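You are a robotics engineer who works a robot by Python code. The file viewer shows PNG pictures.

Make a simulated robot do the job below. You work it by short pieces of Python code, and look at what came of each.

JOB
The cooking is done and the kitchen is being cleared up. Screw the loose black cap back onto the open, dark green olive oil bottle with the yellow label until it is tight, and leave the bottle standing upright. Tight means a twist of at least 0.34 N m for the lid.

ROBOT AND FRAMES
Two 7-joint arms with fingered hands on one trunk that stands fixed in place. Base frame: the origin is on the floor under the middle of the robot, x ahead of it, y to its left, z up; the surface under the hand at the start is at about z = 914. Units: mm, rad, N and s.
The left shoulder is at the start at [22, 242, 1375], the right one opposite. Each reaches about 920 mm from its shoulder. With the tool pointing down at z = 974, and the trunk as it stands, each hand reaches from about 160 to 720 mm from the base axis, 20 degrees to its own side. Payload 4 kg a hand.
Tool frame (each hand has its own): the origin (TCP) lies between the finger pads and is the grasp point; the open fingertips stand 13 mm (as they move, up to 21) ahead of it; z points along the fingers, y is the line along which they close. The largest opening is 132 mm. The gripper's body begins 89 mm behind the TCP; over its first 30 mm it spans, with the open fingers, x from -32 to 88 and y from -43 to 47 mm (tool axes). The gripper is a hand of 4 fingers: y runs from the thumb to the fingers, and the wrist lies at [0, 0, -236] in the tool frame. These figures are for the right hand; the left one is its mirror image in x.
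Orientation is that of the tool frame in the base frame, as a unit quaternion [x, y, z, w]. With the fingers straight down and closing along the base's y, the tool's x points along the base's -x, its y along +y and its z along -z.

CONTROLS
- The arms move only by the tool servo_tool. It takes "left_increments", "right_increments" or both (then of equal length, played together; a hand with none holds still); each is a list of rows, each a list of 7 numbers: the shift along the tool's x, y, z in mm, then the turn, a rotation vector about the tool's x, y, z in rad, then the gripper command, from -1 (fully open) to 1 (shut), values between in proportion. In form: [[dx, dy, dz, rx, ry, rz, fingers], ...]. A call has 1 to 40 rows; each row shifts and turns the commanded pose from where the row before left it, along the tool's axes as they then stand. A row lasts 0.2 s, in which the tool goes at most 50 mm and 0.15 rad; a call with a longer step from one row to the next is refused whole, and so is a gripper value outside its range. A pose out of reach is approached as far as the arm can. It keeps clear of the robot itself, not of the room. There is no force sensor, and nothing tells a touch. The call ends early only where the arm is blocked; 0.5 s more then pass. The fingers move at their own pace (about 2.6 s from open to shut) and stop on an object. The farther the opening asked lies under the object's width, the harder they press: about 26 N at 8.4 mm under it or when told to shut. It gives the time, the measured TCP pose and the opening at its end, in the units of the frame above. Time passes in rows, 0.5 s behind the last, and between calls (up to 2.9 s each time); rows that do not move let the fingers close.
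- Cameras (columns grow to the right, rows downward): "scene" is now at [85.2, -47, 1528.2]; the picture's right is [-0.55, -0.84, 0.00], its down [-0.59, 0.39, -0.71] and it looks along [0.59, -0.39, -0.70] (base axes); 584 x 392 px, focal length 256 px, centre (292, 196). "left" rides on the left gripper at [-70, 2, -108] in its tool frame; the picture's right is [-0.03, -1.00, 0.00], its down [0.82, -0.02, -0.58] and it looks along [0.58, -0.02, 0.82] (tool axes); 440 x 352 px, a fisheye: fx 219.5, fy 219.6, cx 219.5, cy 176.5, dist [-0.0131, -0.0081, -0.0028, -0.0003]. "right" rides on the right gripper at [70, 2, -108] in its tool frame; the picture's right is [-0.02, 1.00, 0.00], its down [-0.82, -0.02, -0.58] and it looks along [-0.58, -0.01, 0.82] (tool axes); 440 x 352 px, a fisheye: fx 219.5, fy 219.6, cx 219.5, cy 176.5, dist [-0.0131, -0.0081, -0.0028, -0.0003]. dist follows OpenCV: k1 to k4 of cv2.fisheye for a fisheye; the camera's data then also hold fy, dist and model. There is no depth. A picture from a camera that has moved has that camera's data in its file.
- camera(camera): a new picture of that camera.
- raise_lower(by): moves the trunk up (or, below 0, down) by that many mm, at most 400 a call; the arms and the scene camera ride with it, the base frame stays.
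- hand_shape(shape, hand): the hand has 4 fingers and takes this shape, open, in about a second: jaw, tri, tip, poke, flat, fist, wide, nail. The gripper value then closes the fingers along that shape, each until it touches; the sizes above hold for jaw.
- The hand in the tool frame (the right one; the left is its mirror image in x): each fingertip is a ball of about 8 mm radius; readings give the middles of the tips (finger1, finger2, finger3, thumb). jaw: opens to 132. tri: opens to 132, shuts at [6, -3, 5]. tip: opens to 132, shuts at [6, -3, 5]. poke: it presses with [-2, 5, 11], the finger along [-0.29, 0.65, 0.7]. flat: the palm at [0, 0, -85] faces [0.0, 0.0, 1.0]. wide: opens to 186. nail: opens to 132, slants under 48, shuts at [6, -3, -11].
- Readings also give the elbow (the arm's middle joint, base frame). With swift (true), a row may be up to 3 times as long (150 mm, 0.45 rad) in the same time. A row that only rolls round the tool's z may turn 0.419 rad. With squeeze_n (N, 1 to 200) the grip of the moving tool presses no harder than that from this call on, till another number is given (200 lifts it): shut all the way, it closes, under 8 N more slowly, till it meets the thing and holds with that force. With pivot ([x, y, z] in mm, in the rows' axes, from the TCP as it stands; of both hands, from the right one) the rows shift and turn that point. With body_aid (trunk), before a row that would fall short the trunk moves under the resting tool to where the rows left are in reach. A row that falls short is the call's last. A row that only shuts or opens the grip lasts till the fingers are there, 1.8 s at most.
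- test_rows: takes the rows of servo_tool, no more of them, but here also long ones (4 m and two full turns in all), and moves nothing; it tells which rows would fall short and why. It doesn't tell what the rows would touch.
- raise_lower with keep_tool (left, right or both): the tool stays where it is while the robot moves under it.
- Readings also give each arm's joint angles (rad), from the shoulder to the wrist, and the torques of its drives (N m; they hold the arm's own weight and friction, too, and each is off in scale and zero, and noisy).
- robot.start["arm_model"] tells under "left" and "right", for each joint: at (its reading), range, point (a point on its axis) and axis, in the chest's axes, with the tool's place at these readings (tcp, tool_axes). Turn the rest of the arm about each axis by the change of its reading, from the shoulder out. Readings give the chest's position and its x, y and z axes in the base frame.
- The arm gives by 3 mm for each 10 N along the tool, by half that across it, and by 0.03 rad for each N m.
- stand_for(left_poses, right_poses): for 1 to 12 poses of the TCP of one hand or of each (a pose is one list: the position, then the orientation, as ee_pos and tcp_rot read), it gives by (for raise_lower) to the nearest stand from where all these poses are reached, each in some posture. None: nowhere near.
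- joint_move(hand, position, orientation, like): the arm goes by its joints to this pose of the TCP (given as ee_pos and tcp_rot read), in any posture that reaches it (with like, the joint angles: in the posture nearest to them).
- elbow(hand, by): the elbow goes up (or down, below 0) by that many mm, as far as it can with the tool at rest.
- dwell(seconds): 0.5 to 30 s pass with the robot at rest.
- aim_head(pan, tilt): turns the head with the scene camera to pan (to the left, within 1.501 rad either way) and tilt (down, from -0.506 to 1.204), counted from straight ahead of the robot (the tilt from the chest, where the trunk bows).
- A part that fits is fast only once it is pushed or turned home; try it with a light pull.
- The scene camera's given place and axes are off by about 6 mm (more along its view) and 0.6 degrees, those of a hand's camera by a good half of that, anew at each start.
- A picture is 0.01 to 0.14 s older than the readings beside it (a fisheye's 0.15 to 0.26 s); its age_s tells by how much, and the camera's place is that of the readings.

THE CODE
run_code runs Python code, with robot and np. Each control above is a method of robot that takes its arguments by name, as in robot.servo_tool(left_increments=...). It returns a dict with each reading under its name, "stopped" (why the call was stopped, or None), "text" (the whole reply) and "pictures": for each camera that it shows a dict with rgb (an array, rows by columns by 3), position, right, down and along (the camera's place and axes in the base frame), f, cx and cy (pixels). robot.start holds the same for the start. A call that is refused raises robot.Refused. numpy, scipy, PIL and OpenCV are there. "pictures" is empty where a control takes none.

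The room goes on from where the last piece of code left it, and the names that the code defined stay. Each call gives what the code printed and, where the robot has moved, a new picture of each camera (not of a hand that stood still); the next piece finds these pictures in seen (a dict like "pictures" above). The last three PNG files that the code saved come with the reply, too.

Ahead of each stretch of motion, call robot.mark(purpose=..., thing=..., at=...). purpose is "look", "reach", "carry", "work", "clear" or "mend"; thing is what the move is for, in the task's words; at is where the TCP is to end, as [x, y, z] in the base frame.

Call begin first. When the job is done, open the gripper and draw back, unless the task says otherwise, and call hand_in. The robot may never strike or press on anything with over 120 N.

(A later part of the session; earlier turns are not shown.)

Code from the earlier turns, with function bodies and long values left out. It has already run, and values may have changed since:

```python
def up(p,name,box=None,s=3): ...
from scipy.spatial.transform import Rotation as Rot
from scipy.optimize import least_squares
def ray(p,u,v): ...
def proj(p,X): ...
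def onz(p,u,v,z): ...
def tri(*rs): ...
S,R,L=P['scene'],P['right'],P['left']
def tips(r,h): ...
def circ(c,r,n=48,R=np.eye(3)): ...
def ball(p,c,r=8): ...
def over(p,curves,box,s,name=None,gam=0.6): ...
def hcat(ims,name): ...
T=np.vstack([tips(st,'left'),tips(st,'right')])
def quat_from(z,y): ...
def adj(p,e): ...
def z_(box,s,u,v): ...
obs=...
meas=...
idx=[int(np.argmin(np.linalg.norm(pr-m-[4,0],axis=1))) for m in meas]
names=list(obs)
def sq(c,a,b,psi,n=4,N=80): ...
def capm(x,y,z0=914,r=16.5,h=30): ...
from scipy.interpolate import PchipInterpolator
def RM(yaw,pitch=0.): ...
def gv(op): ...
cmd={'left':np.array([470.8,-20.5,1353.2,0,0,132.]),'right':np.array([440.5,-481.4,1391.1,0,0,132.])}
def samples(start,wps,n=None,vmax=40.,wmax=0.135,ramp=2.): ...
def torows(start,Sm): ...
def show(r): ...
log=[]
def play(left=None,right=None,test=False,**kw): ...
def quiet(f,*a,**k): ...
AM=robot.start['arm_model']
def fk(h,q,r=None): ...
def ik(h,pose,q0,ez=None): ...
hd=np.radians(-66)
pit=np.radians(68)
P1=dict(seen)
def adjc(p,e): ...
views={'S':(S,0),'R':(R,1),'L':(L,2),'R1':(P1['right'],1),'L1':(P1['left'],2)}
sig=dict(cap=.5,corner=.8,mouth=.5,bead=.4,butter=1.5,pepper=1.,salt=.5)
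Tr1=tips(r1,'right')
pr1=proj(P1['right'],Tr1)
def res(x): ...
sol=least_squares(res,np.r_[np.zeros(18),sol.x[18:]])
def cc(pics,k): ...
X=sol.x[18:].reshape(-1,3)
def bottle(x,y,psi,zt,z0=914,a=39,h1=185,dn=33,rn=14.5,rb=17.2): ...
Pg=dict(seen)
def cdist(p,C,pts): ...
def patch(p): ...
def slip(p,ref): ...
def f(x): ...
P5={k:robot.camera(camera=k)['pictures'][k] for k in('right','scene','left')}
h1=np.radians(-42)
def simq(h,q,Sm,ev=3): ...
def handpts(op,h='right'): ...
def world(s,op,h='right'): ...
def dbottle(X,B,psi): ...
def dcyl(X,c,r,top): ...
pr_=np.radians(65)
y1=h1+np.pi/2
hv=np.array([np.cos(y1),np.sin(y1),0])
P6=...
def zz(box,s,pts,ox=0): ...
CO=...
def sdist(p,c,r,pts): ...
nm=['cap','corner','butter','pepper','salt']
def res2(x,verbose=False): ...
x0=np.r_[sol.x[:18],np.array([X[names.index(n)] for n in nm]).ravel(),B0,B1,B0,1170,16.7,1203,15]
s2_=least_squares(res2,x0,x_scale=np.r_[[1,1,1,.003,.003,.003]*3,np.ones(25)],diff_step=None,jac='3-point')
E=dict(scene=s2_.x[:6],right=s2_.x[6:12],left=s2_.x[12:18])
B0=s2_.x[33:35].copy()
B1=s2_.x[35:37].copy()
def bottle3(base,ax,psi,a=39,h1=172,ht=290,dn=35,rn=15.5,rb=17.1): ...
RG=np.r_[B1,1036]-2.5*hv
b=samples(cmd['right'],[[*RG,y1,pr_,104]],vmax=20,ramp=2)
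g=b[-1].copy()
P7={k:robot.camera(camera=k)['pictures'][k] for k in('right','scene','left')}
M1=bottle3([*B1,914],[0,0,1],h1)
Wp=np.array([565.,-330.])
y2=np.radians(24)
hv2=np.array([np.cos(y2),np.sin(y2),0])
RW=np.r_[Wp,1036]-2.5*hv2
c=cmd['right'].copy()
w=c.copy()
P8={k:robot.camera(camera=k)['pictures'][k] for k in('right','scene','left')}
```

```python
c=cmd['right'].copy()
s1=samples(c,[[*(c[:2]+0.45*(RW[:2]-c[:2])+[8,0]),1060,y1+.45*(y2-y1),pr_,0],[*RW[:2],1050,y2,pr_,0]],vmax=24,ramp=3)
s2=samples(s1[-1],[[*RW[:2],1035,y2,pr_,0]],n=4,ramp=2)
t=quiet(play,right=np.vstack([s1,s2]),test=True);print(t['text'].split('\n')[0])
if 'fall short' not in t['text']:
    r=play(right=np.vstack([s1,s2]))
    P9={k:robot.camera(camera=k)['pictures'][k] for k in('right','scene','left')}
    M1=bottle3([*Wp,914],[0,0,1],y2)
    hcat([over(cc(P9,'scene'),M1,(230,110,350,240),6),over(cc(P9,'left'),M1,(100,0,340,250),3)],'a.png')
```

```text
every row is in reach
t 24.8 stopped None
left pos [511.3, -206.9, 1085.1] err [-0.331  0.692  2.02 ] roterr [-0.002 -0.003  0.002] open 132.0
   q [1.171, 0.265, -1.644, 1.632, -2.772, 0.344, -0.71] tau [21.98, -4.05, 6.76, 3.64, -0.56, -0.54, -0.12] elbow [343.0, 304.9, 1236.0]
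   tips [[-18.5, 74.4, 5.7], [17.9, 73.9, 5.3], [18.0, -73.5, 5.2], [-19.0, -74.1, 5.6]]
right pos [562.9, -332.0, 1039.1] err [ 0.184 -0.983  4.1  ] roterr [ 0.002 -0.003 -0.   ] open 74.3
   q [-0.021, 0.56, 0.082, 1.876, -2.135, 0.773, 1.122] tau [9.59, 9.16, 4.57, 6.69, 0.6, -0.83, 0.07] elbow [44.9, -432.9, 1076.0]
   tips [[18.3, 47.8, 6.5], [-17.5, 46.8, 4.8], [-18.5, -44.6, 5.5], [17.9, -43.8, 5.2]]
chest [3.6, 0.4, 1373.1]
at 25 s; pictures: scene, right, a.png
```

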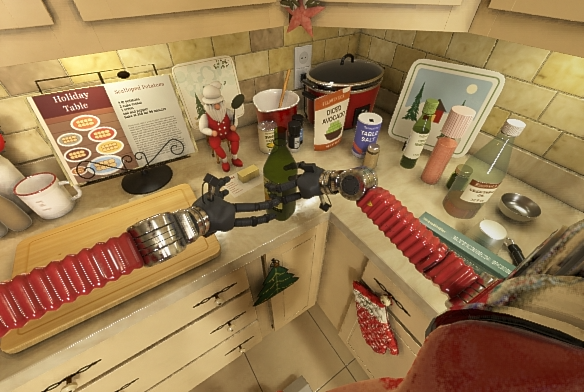

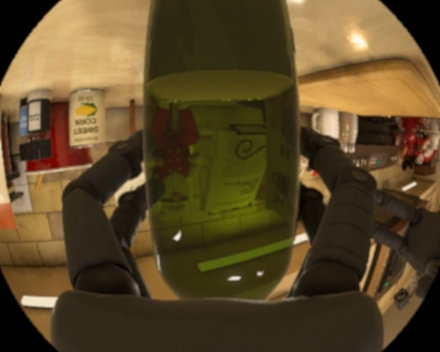

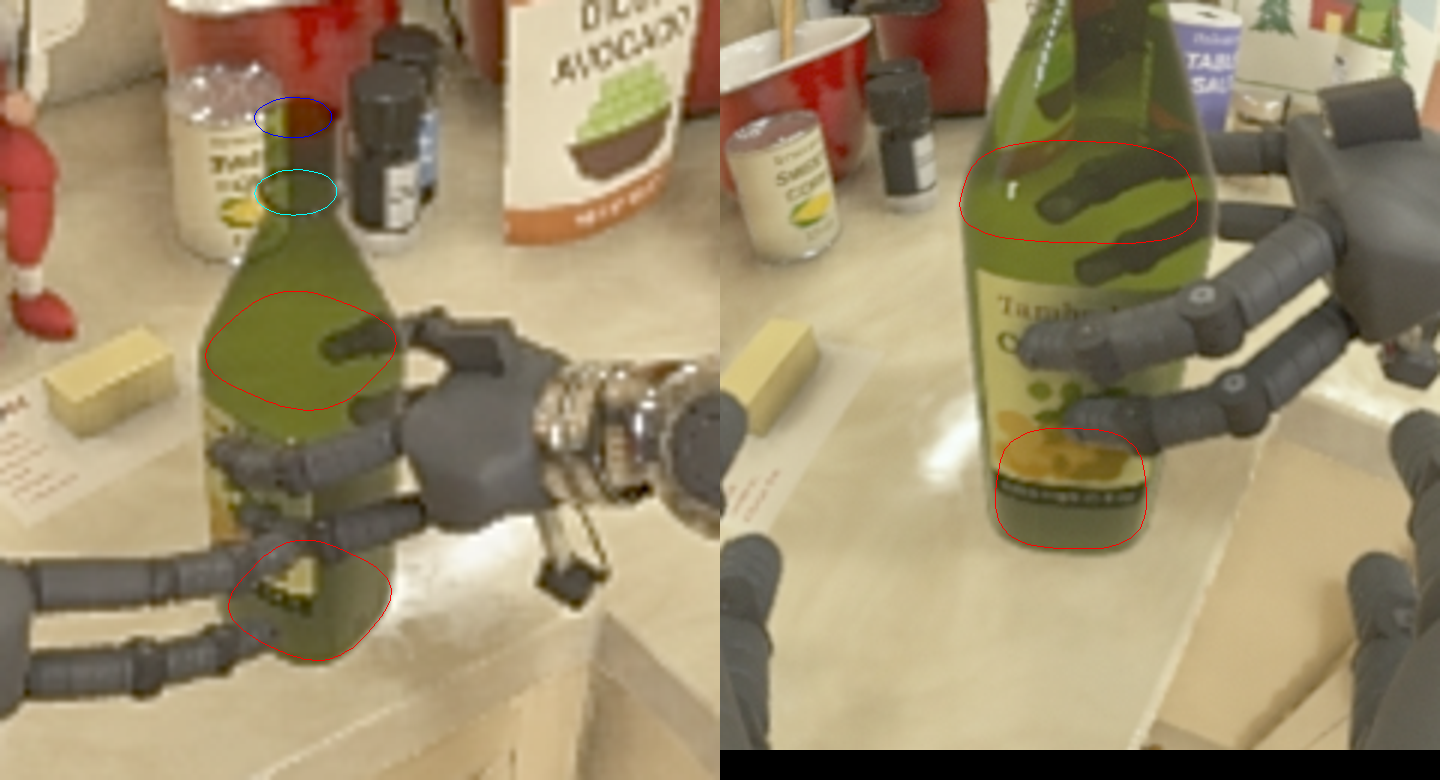

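```python
# state now: x,y,z,yaw,pitch,opening,roll (roll adds to yaw when the tool points down)
def RS(s): return RM(s[3],s[4])@Rot.from_euler('z',-s[6]).as_matrix()
for h in cmd: cmd[h]=np.r_[cmd[h][:6],0.]
def samples(start,wps,n=None,vmax=40.,wmax=0.138,ramp=2.):
    W=np.array([start]+[np.array(w,float) for w in wps])
    cost=lambda d:np.maximum(np.linalg.norm(d[:,:3],axis=1)/vmax,np.hypot(abs(d[:,3])+abs(d[:,6]),d[:,4])/wmax)+1e-7
    s=np.r_[0,np.cumsum(cost(np.diff(W,axis=0)))]
    f=PchipInterpolator(s,W,axis=0)
    u=np.linspace(0,s[-1],800);c=np.r_[0,np.cumsum(cost(np.diff(f(u),axis=0)))]
    if n is None: n=int(np.ceil(c[-1]+ramp))
    k=np.arange(n)+.5; w=np.minimum(1,np.minimum(k,n-k)/max(ramp,1e-6)); t=np.cumsum(w)/w.sum()*c[-1]
    return f(np.interp(t,c,u))
def torows(start,Sm):
    rows=[];p=np.array(start,float)
    for q in Sm:
        Ra=RS(p);Rb=RS(q)
        v=np.r_[Ra.T@(q[:3]-p[:3]),Rot.from_matrix(Ra.T@Rb).as_rotvec()];v[abs(v)<1e-9]=0
        rows.append([float(x) for x in v]+[gv(q[5])]);p=q
    return rows
def show(r):
    print('t',r['time'],'stopped',r['stopped'])
    for h in('left','right'):
        Rm=Rot.from_quat(r[h+'_tcp_rot']).as_matrix();c=cmd[h]
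        print(h,'pos',r[h+'_ee_pos'],'err',np.array(r[h+'_ee_pos'])-c[:3],'roterr',Rot.from_matrix(Rm@RS(c).T).as_rotvec(),'open',r[h+'_opening'])
        print('   q',r[h+'_joint angles'],'tau',r[h+'_joint torques'],'elbow',r[h+'_elbow'])
        print('   tips',r[h+'_fingertips'])
def world(s,op,h='right'):
    p=handpts(op,h);return p[:,:3]@RS(s).T+s[:3],p[:,3]
Wp=np.array([564.,-330.7]);CAP=np.array([399.1,-580.4])
c=cmd['right'].copy();o=c.copy();o[5]=114
z2=RS(c)[:,2]
clr=samples(o,[[*(c[:3]-72*z2),y2,pr_,114,0],[455,-430,1095,y2,pr_*.55,100,0.55],[*(CAP+[4,14]),1035,y2,0.08,66,1.7],[*CAP,990,y2,0,62,2.1]])
LG=np.r_[Wp,1032]-2.5*np.array([np.cos(hd),np.sin(hd),0])
lf=samples(cmd['left'],[[*LG,hd,pit,112,0]],vmax=22,ramp=2.5)
k0=len(clr)-len(lf)-3
lfull=np.array([cmd['left']]*k0+list(lf)+[lf[-1]]*3)
print(len(clr),k0)
for i,(a_,b_) in enumerate(zip(clr,lfull)):
    Xr,rr=world(a_,a_[5]);Xl,rl_=world(b_,b_[5],'left')
    print(i,a_,'bottle',round((dbottle(Xr,Wp,y2)-rr).min()),'L-bottle',round((dbottle(Xl,Wp,y2)-rl_).min()),'hands',round((np.linalg.norm(Xr[:,None]-Xl[None],axis=2)-rr[:,None]-rl_[None]).min()),'zmin',round((Xr[:,2]-rr).min()))
t=play(left=lfull,right=clr,test=True)
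```

```text
22 10
0 [ 554.396 -334.183 1039.185    0.419    1.134  114.       0.   ] bottle 15 L-bottle 81 hands 39 zmin 1001
1 [ 529.44  -343.749 1051.696    0.419    1.134  114.       0.   ] bottle 15 L-bottle 81 hands 29 zmin 1014
2 [ 498.78  -361.631 1068.019    0.419    1.131  113.928    0.003] bottle 28 L-bottle 81 hands 37 zmin 1031
3 [ 481.85  -380.928 1079.701    0.419    1.041  111.786    0.089] bottle 42 L-bottle 81 hands 51 zmin 1047
4 [ 474.246 -392.321 1085.608    0.419    0.944  109.402    0.185] bottle 53 L-bottle 81 hands 63 zmin 1049
5 [ 468.7   -402.173 1089.752    0.419    0.85   106.948    0.282] bottle 62 L-bottle 81 hands 75 zmin 1051
6 [ 463.803 -411.886 1092.744    0.419    0.758  104.398    0.382] bottle 67 L-bottle 81 hands 88 zmin 1052
7 [ 458.658 -422.56  1094.617    0.419    0.67   101.697    0.486] bottle 71 L-bottle 81 hands 104 zmin 1054
8 [ 452.007 -436.11  1094.813    0.419    0.593   98.671    0.597] bottle 77 L-bottle 81 hands 125 zmin 1054
9 [ 444.894 -451.74  1092.969    0.419    0.52    95.118    0.712] bottle 85 L-bottle 81 hands 148 zmin 1054
10 [ 437.932 -468.321 1089.412    0.419    0.451   91.184    0.829] bottle 93 L-bottle 77 hands 170 zmin 1052
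11 [ 431.23  -485.298 1084.407    0.419    0.385   87.033    0.948] bottle 102 L-bottle 67 hands 186 zmin 1050
12 [ 424.897 -502.156 1078.177    0.419    0.323   82.819    1.069] bottle 114 L-bottle 50 hands 189 zmin 1047
13 [ 419.046 -518.395 1070.915    0.419    0.265   78.684    1.191] bottle 126 L-bottle 36 hands 181 zmin 1043
14 [ 413.797 -533.508 1062.795    0.419    0.211   74.774    1.316] bottle 136 L-bottle 25 hands 175 zmin 1038
15 [ 409.283 -546.957 1053.981    0.419    0.162   71.242    1.442] bottle 144 L-bottle 18 hands 168 zmin 1032
16 [ 405.655 -558.156 1044.638    0.419    0.118   68.252    1.571] bottle 148 L-bottle 15 hands 160 zmin 1025
17 [ 403.087 -566.445 1034.933    0.419    0.08    65.987    1.701] bottle 152 L-bottle 15 hands 154 zmin 1017
18 [ 401.241 -572.499 1022.621    0.419    0.048   64.308    1.833] bottle 157 L-bottle 15 hands 152 zmin 1006
19 [ 399.831 -577.252 1006.941    0.419    0.021   62.968    1.966] bottle 162 L-bottle 15 hands 153 zmin 991
20 [ 399.205 -579.781  994.244    0.419    0.005   62.205    2.066] bottle 163 L-bottle 15 hands 155 zmin 979
21 [ 399.1   -580.4    990.       0.419    0.      62.       2.1  ] bottle 163 L-bottle 15 hands 156 zmin 975
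22 rows: every row is in reach
left fingertips at the last pose, as now bent (base frame): [[635.0, -308.0, 1049.0], [629.0, -296.0, 1016.0], [494.0, -356.0, 1016.0], [500.0, -369.0, 1049.0]]
right fingertips at the last pose, as now bent (base frame): [[385.0, -630.0, 985.0], [356.0, -608.0, 986.0], [409.0, -534.0, 986.0], [439.0, -555.0, 986.0]]
at 25 s; pictures: scene
```

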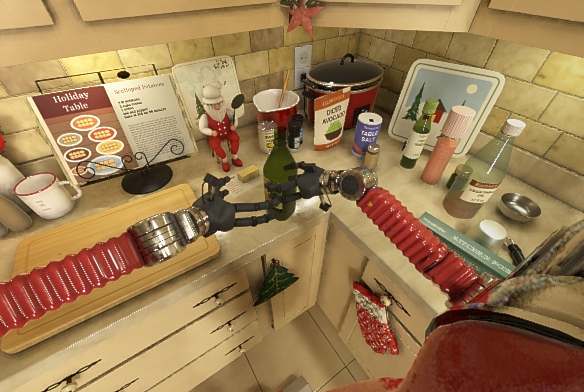

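```python
robot.mark(purpose='clear',thing='olive oil bottle',at=[float(v) for v in o[:3]])
r=play(right=np.array([o]))
if r['right_opening']>100:
    robot.mark(purpose='reach',thing='black cap',at=[399.1,-580.4,990])
    r=play(left=lfull,right=clr)
    P10={k:robot.camera(camera=k)['pictures'][k] for k in('right','scene','left')}
    M1=bottle3([*Wp,914],[0,0,1],y2)
    hcat([over(cc(P10,'right'),capm(*CAP,h=34,r=18),(170,90,270,200),8),over(cc(P10,'scene'),M1,(230,110,350,240),6)],'a.png')
```

```text
t 26.7 stopped None
left pos [511.6, -207.2, 1086.1] err [-0.031  0.392  3.02 ] roterr [-0.002 -0.003  0.002] open 132.0
   q [1.171, 0.265, -1.644, 1.632, -2.772, 0.344, -0.71] tau [23.08, -4.18, 6.53, 4.29, -0.46, -0.47, -0.15] elbow [343.0, 304.9, 1236.0]
   tips [[-18.5, 74.4, 5.7], [17.9, 73.9, 5.3], [18.0, -73.5, 5.2], [-19.0, -74.1, 5.6]]
right pos [561.2, -331.7, 1037.0] err [-1.516 -0.683  2.   ] roterr [ 0.003  0.002 -0.001] open 114.7
   q [-0.023, 0.56, 0.082, 1.873, -2.131, 0.771, 1.119] tau [9.97, 9.6, 4.22, 6.49, 0.42, -0.68, 0.08] elbow [42.3, -431.6, 1074.0]
   tips [[17.1, 64.9, 6.0], [-17.7, 65.6, 4.6], [-18.5, -64.2, 6.1], [18.8, -65.1, 5.3]]
t 31.4 stopped None
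left pos [563.1, -328.9, 1035.8] err [ 0.117 -0.484  3.8  ] roterr [-0.002 -0.003  0.002] open 110.8
   q [1.161, -0.182, -1.738, 0.937, -2.41, 0.089, -1.011] tau [23.63, -6.35, 5.21, 3.13, -0.29, -0.58, -0.17] elbow [331.5, 146.8, 1233.8]
   tips [[-18.1, 64.1, 4.5], [18.3, 64.3, 5.2], [18.9, -64.6, 4.7], [-17.4, -63.7, 5.2]]
right pos [397.9, -580.6, 990.1] err [-1.2 -0.2  0.1] roterr [-0.001  0.003  0.001] open 62.0
   q [0.204, 1.267, -0.305, 1.562, -1.869, 1.477, -0.867] tau [10.57, 18.16, 7.21, 2.13, 0.08, 0.14, 0.11] elbow [73.0, -576.3, 1268.2]
   tips [[17.9, 40.1, 5.6], [-18.2, 38.4, 5.4], [-17.8, -39.0, 4.3], [19.1, -38.8, 5.4]]
at 31 s; pictures: scene, right, left, a.png
```

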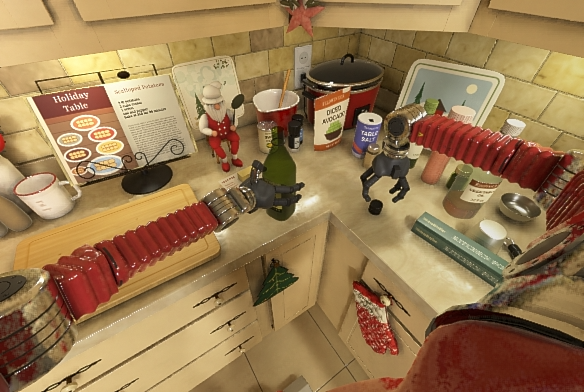

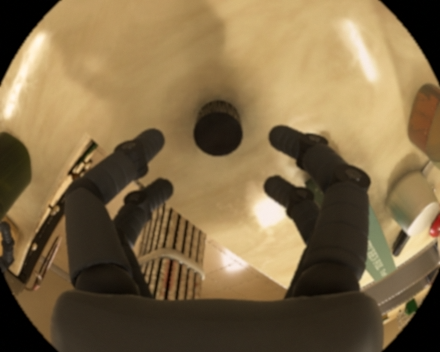

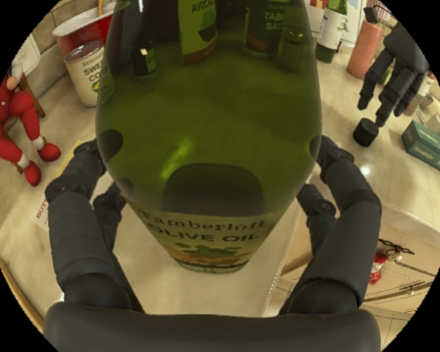

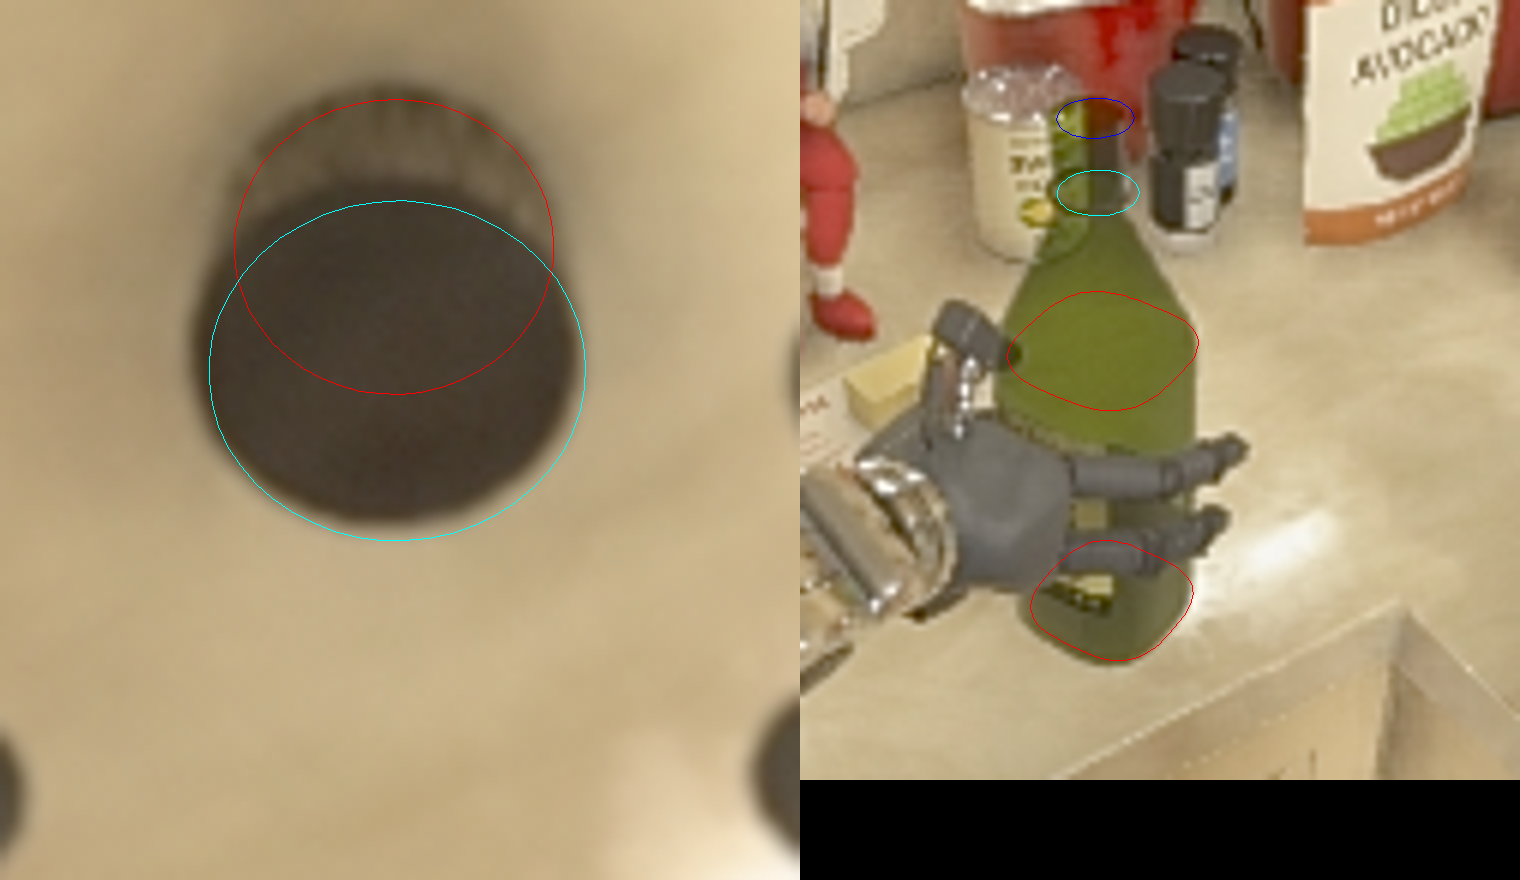

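```python
r10=log[-1]
ct=zz((170,90),8,[(194,350),(580,350),(385,180),(385,526),(250,470),(520,470),(260,222),(510,222)])
cb=zz((170,90),8,[(388,84),(290,118),(490,120)])
E1=dict(scene=sol.x[:6],right=sol.x[6:12],left=sol.x[12:18])
for nmE,EE in(('first',E1),('second',E),('none',{k:np.zeros(6) for k in E})):
    pc=adjc(P10['right'],EE['right'])
    f=lambda x:np.r_[sdist(pc,x[:3],x[3],ct),sdist(pc,[x[0],x[1],914],x[3],cb),(x[2]-948)/3]
    s_=least_squares(f,[399,-580,948,18],jac='3-point');print(nmE,s_.x,s_.fun)
    print('  tipres',(proj(pc,tips(r10,'right'))-proj(P10['right'],tips(r10,'right'))).round(1).tolist())
hcat([over(P10['right'],[ball(P10['right'],t) for t in tips(r10,'right')],(120,110,320,220),7)],'a.png')
hcat([over(cc(P10,'left'),capm(*CAP,h=34,r=18)+[(ball(P10['left'],t),'yellow') for t in tips(r10,'right')],(340,80,420,160),10),over(cc(P10,'scene'),capm(*CAP,h=34,r=18)+[(ball(P10['scene'],t),'yellow') for t in tips(r10,'right')],(350,170,420,230),12)],'b.png')
```

```text
first [ 400.879 -580.703  946.889   17.836] [ 0.286  0.455 -0.021  0.199 -0.203 -0.44   0.14  -0.053  0.033 -0.364 -0.136 -0.37 ]
  tipres [[-1.4, 0.5], [-1.3, 0.3], [-0.8, 0.1], [-0.7, 0.3]]
second [ 400.925 -580.506  946.982   18.188] [ 0.299  0.396 -0.017  0.22  -0.218 -0.422  0.192 -0.123  0.063 -0.481 -0.003 -0.339]
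  tipres [[-2.4, 0.2], [-1.9, -1.2], [1.0, -0.8], [1.5, 0.5]]
none [ 400.976 -579.856  946.726   17.798] [ 0.274  0.463  0.001  0.205 -0.199 -0.446  0.137 -0.023  0.015 -0.348 -0.191 -0.425]
  tipres [[0.0, 0.0], [0.0, 0.0], [0.0, 0.0], [0.0, 0.0]]
at 31 s; pictures: a.png, b.png
```

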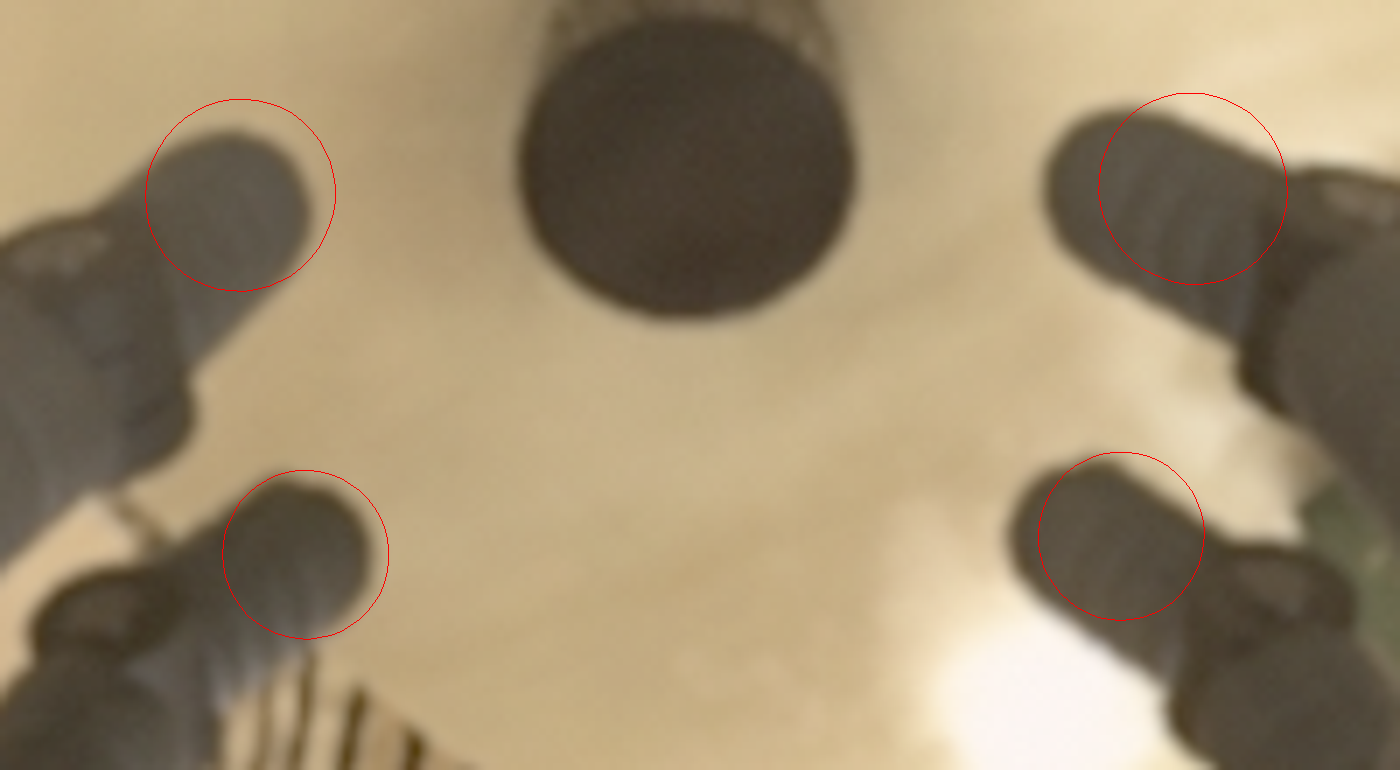

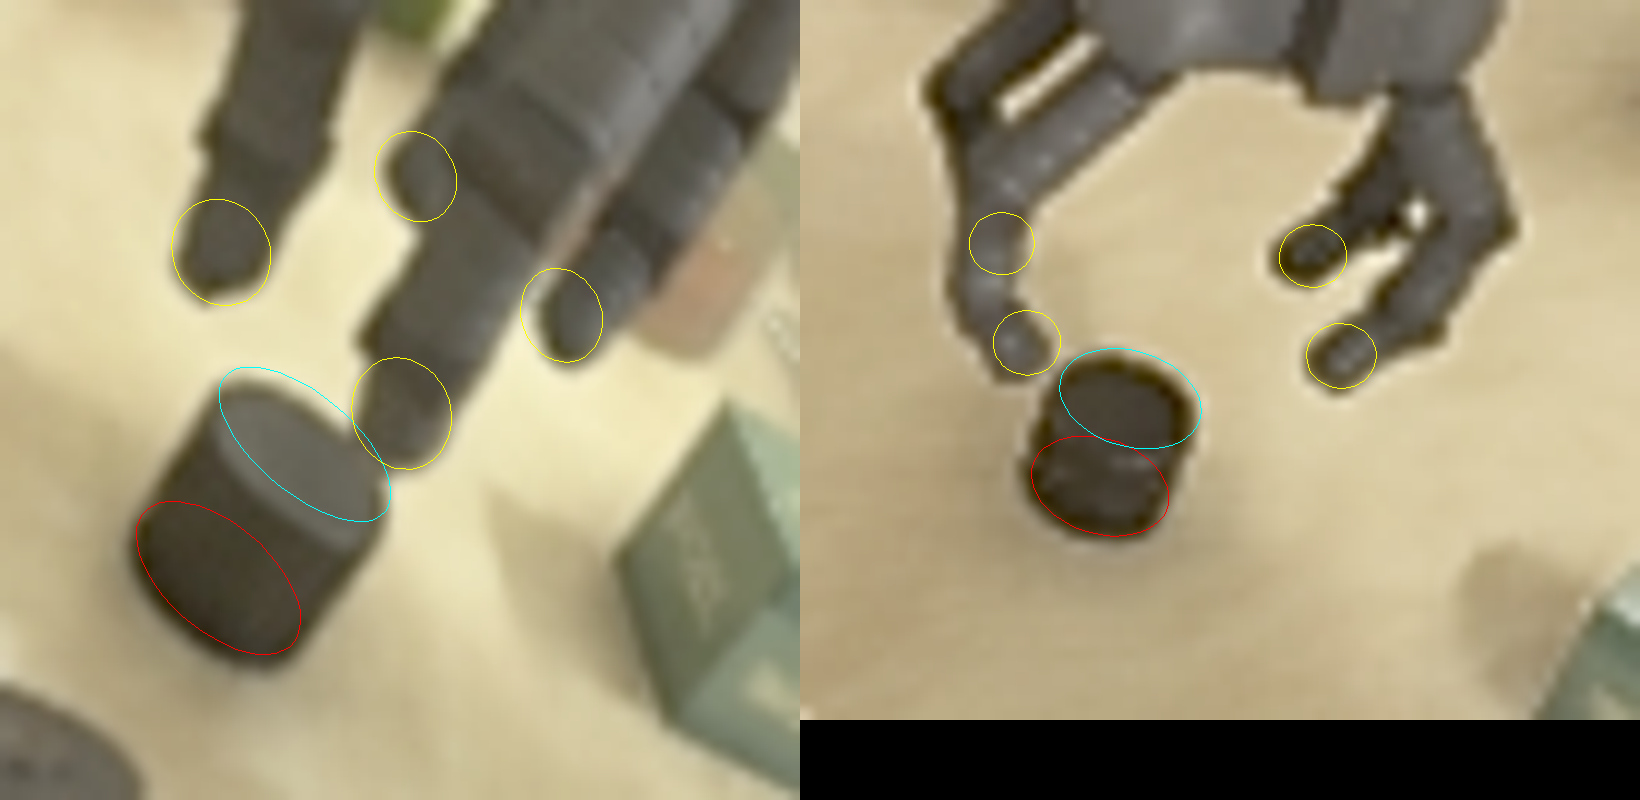

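```python
CAP=np.array([400.8,-580.5])
robot.mark(purpose='reach',thing='black cap',at=[400.8,-580.5,937])
c=cmd['right'].copy();w=c.copy();w[:3]=[401.8,-580.4,936.5];w[5]=46;w[6]+=0.0
sr=samples(c,[w],vmax=16,ramp=2)
l=cmd['left'].copy();l[5]=0
r=play(left=np.array([l]*len(sr)),right=sr)
g=cmd['right'].copy();g[5]=0
r=play(right=np.array([g,g]),squeeze_n=10)
P11={k:robot.camera(camera=k)['pictures'][k] for k in('right','scene','left')}
hcat([over(cc(P11,'right'),capm(*CAP,h=33,r=18),(150,100,290,240),7),over(cc(P11,'scene'),bottle3([*Wp,914],[0,0,1],y2),(230,110,350,240),6)],'a.png')
```

```text
t 33.1 stopped None
left pos [563.4, -328.7, 1035.7] err [ 0.417 -0.284  3.7  ] roterr [-0.001 -0.004  0.005] open 81.2
   q [1.161, -0.182, -1.738, 0.937, -2.409, 0.089, -1.009] tau [23.46, -7.96, 4.8, 3.4, -0.25, -0.67, -0.21] elbow [331.5, 146.8, 1233.8]
   tips [[-17.9, 49.2, 5.4], [18.1, 49.7, 4.2], [18.2, -47.1, 5.2], [-17.9, -47.0, 5.2]]
right pos [400.3, -580.3, 937.4] err [-1.5  0.1  0.9] roterr [-0.002  0.001 -0.001] open 45.1
   q [0.211, 1.183, -0.361, 1.475, -1.941, 1.405, -0.902] tau [10.1, 17.6, 6.76, 2.7, 0.14, 0.07, 0.1] elbow [79.2, -568.0, 1239.9]
   tips [[17.7, 30.7, 5.5], [-17.6, 29.4, 4.8], [-18.1, -30.1, 4.6], [19.1, -30.9, 4.4]]
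t 34.8 stopped None
left pos [563.6, -328.6, 1035.7] err [ 0.617 -0.184  3.7  ] roterr [ 0.002 -0.003  0.001] open 74.0
   q [1.162, -0.182, -1.742, 0.937, -2.407, 0.089, -1.009] tau [22.53, -8.34, 4.91, 3.94, -0.22, -0.87, 0.02] elbow [334.6, 147.1, 1234.3]
   tips [[-17.7, 46.3, 5.3], [17.8, 46.9, 4.9], [18.0, -44.9, 5.0], [-17.9, -44.6, 4.7]]
right pos [400.4, -580.3, 937.6] err [-1.4  0.1  1.1] roterr [-0.002  0.001 -0.001] open 19.0
   q [0.211, 1.185, -0.361, 1.475, -1.941, 1.405, -0.902] tau [10.31, 16.78, 6.33, 2.15, 0.14, 0.14, 0.06] elbow [79.2, -568.0, 1239.9]
   tips [[17.6, 15.1, 4.4], [-17.6, 16.1, 4.1], [-18.1, -17.4, 4.9], [19.0, -12.7, 4.0]]
at 35 s; pictures: scene, right, left, a.png
```

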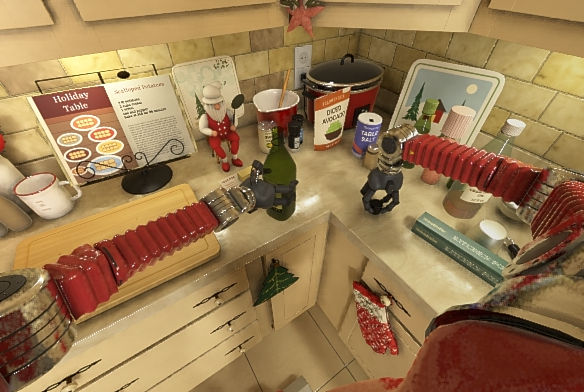

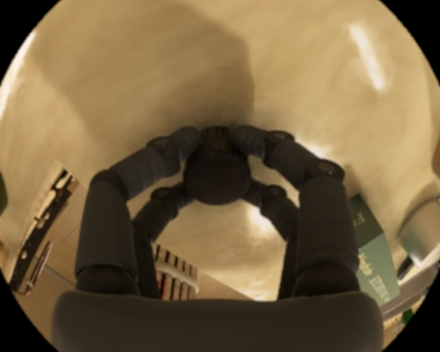

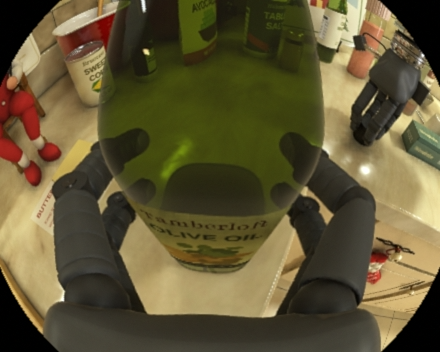

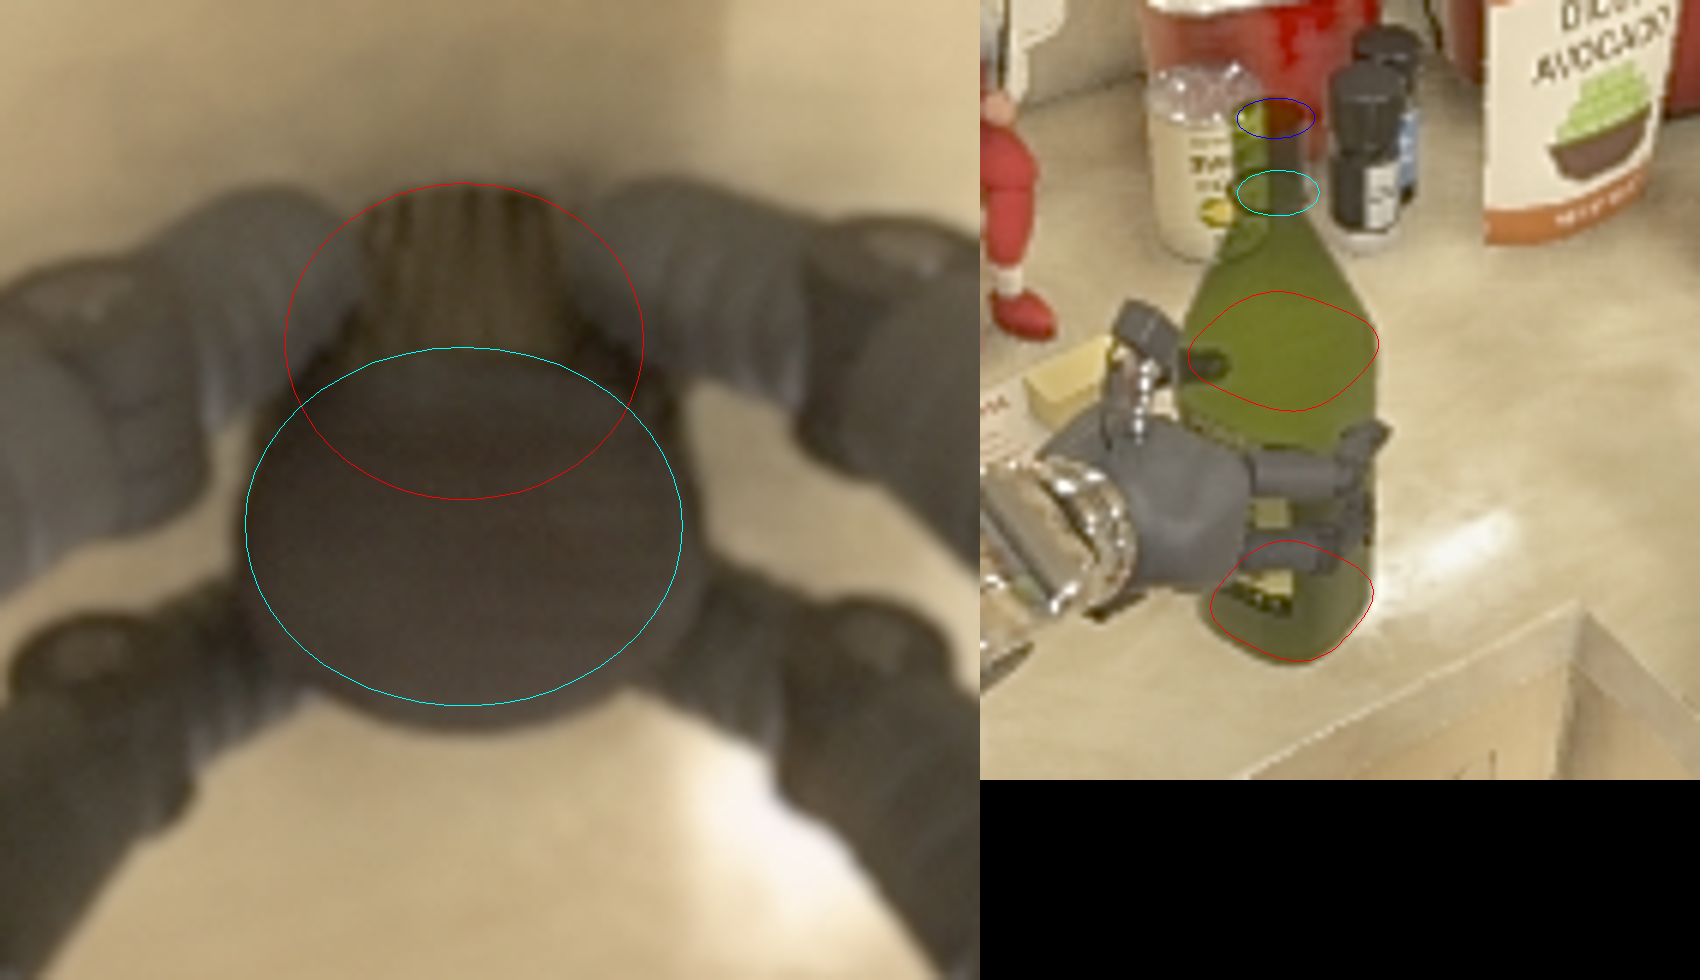

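```python
robot.mark(purpose='carry',thing='black cap',at=[564,-330,1247])
c=cmd['right'].copy();w=c.copy();w[2]+=40;w[6]+=0.0
r=play(right=samples(c,[w],n=4,ramp=2))
P12={k:robot.camera(camera=k)['pictures'][k] for k in('right','scene','left')}
hcat([over(P11['right'],[],(150,100,290,240),6),over(P12['right'],[],(150,100,290,240),6)],'a.png')
hcat([over(P12['left'],[],(340,50,420,160),8),over(P12['scene'],[],(350,160,420,230),12)],'b.png')
```

```text
t 36.0 stopped None
left pos [563.6, -328.6, 1035.6] err [ 0.617 -0.184  3.6  ] roterr [-0.002 -0.003 -0.002] open 73.9
   q [1.166, -0.18, -1.738, 0.944, -2.407, 0.094, -1.009] tau [22.96, -8.62, 4.87, 4.02, -0.3, -0.9, 0.0] elbow [334.6, 152.6, 1232.5]
   tips [[-17.7, 46.3, 5.3], [17.8, 46.9, 4.9], [18.0, -44.9, 5.0], [-17.9, -44.6, 4.7]]
right pos [399.9, -580.1, 978.2] err [-1.9  0.3  1.7] roterr [-0.004  0.001 -0.001] open 19.0
   q [0.208, 1.248, -0.312, 1.545, -1.888, 1.466, -0.873] tau [10.66, 16.9, 6.77, 1.77, 0.21, 0.21, 0.02] elbow [75.0, -574.1, 1258.8]
   tips [[17.6, 15.1, 4.4], [-17.6, 16.1, 4.1], [-18.1, -17.4, 4.9], [19.0, -12.7, 4.0]]
at 36 s; pictures: scene, right, a.png, b.png
```

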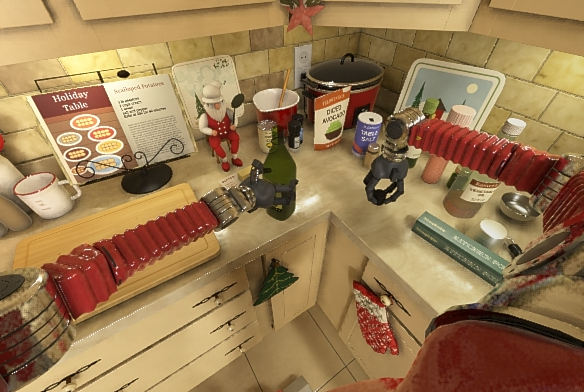

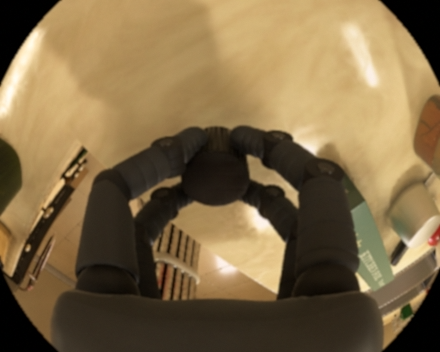

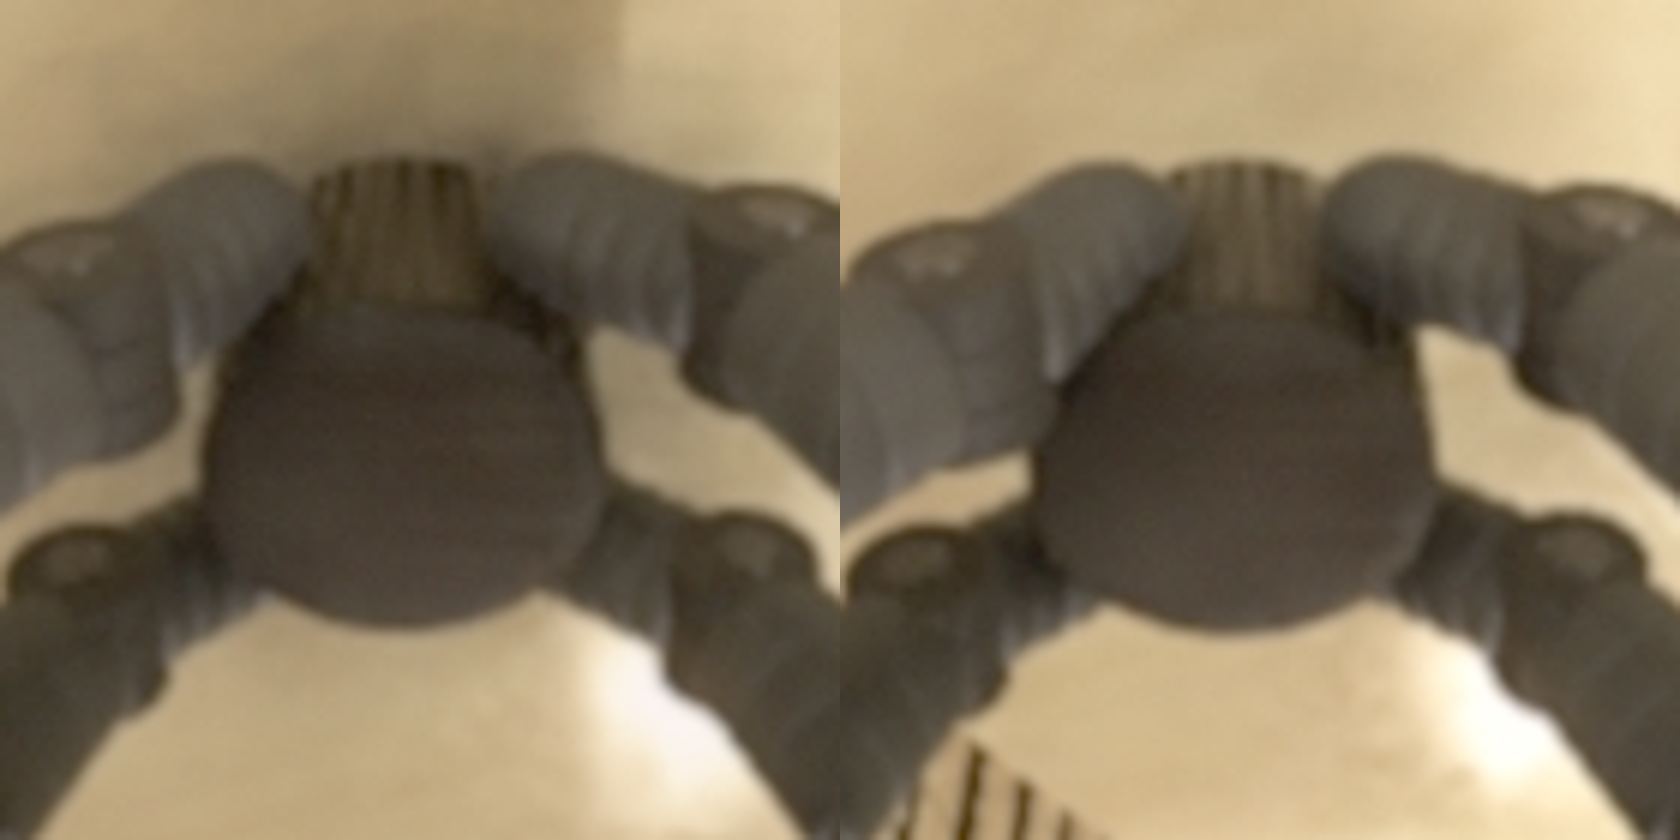

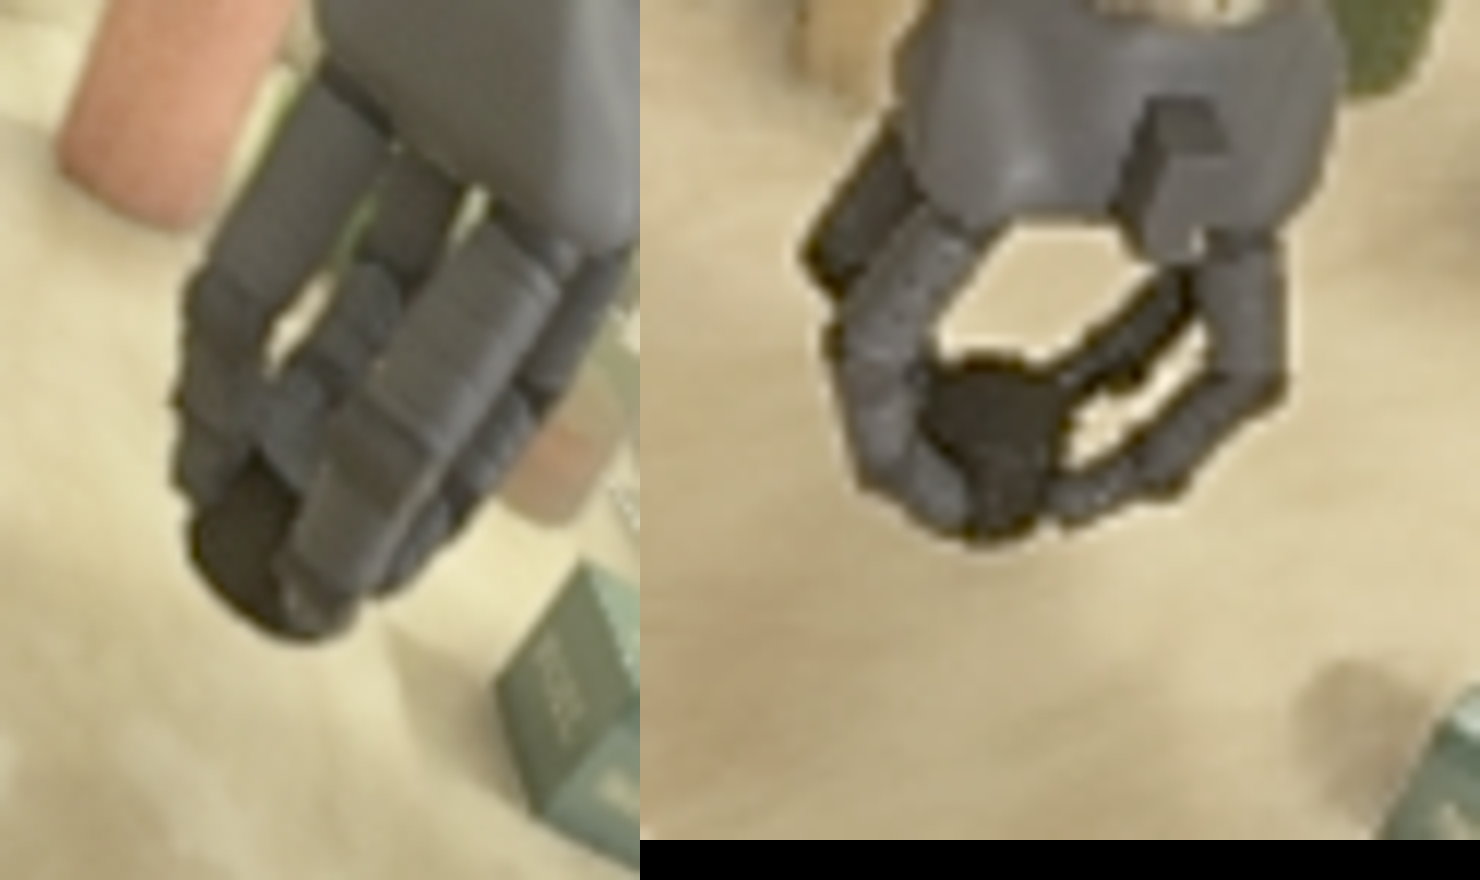

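```python
p=robot.camera(camera='right')['pictures']['right']
hcat([over(P12['right'],[],(165,115,270,215),8,gam=.45),over(p,[],(165,115,270,215),8,gam=.45)],'a.png')
d=np.abs(p['rgb'].astype(float)-P12['right']['rgb']).mean(2);print(d[120:210,170:260].mean(),d.mean())
```

```text
1.213497942386831 1.9087852961432508
at 36 s; pictures: a.png
```

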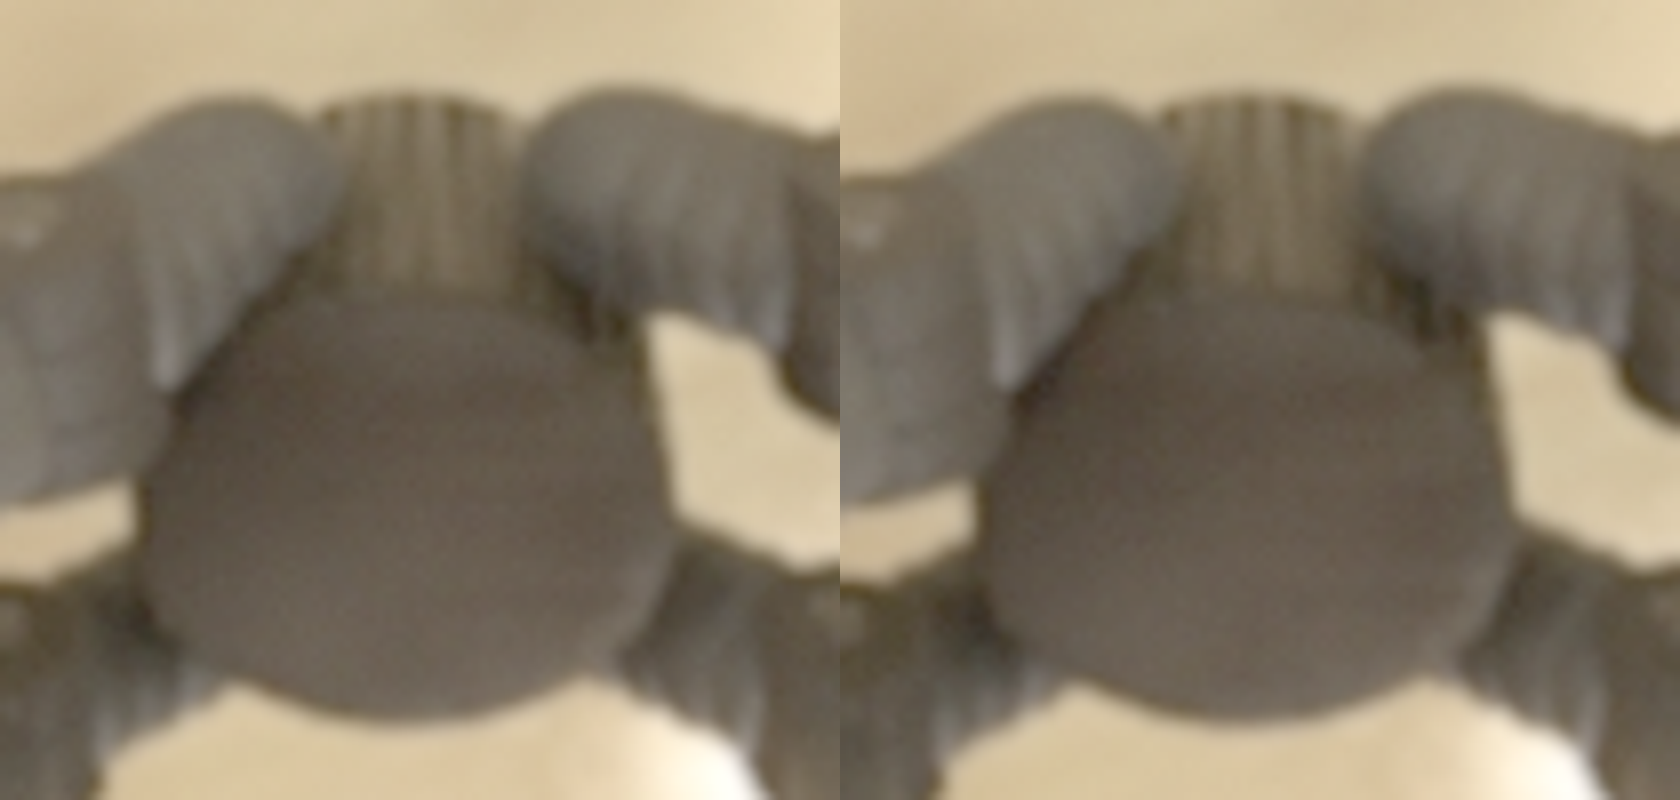

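```python
c=cmd['right'].copy()
def ik(h,pose,q0):
    lo,hi=np.array(AM[h]['range']).T
    def f(q):
        p,Rm,pts,_=fk(h,q,log[-1])
        return np.r_[(p-pose[:3]),300*Rot.from_matrix(Rm@RS(pose).T).as_rotvec(),0.5*(q-q0)]
    s=least_squares(f,np.clip(q0,lo+1e-3,hi-1e-3),bounds=(lo,hi));return s.x,np.linalg.norm(s.fun[:6])
for rl_ in(4.1,4.3,4.5):
    car=samples(c,[[490,-520,1140,y2,0,0,c[6]+.4*(rl_-c[6])],[548,-410,1268,y2,0,0,c[6]+.78*(rl_-c[6])],[564.5,-329.5,1280,y2,0,0,rl_]])
    ext=[[564.5,-329.5,1205,y2,0,0,rl_]]+[[564.5,-329.5,1200,y2,0,0,rl_-k] for k in(1.5,3,4.5,5.2,5.5,5.8)]
    print(len(car),quiet(play,right=np.vstack([car,ext]),test=True)['text'].split('\n')[0])
q=simq('right',np.array(log[-1]['right_joint angles']),car,4)
for a_ in car[::2]:
    Xr,rr=world(a_,19);Xl,rl2=world(cmd['left'],74,'left');print(round((dbottle(Xr,Wp,y2)-rr).min()),round((np.linalg.norm(Xr[:,None]-Xl[None],axis=2)-rr[:,None]-rl2[None]).min()),end=' | ')
```

```text
17 right hand would fall short: row 24 (row 24: joint 3, 7 at its end (1 is at the shoulder); short by 1.0 mm and 0.262 rad; another posture of the arm reaches the last pose; with body_aid the robot looks for a place from which the rows are in reach)
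18 every row is in reach
20 every row is in reach
   0 [ 405.332 -579.244  982.673    0.419    0.       0.       2.133] [ 0.246  1.229 -0.327  1.529 -1.9    1.487 -0.913] 0.0 [  80.109 -572.346 1258.383]
   4 [ 454.544 -552.596 1071.132    0.419    0.       0.       2.633] [ 0.594  1.154 -0.419  1.514 -1.932  1.748 -1.367] 0.0 [ 130.521 -560.821 1262.675]
   8 [ 497.989 -510.44  1157.227    0.419    0.       0.       3.167] [ 0.93   1.032 -0.532  1.464 -1.964  1.971 -1.832] 0.0 [ 192.956 -538.    1279.458]
   12 [ 534.424 -447.026 1244.463    0.419    0.       0.       3.7  ] [ 1.384  0.963 -0.941  1.386 -1.783  2.007 -2.207] 0.0 [ 243.228 -518.54  1350.875]
   16 [ 557.57  -372.011 1276.36     0.419    0.       0.       4.233] [ 1.541  0.829 -1.089  1.354 -1.702  2.007 -2.593] 0.0 [ 280.784 -484.829 1380.571]
   19 [ 564.5   -329.5   1280.       0.419    0.       0.       4.5  ] [ 1.558  0.755 -1.107  1.357 -1.689  2.006 -2.776] 0.0 [ 298.032 -464.834 1384.125]
164 175 | 142 157 | 125 145 | 122 146 | 114 148 | 98 161 | 77 161 | 62 149 | 55 133 | 58 120 |
at 36 s; pictures: scene
```

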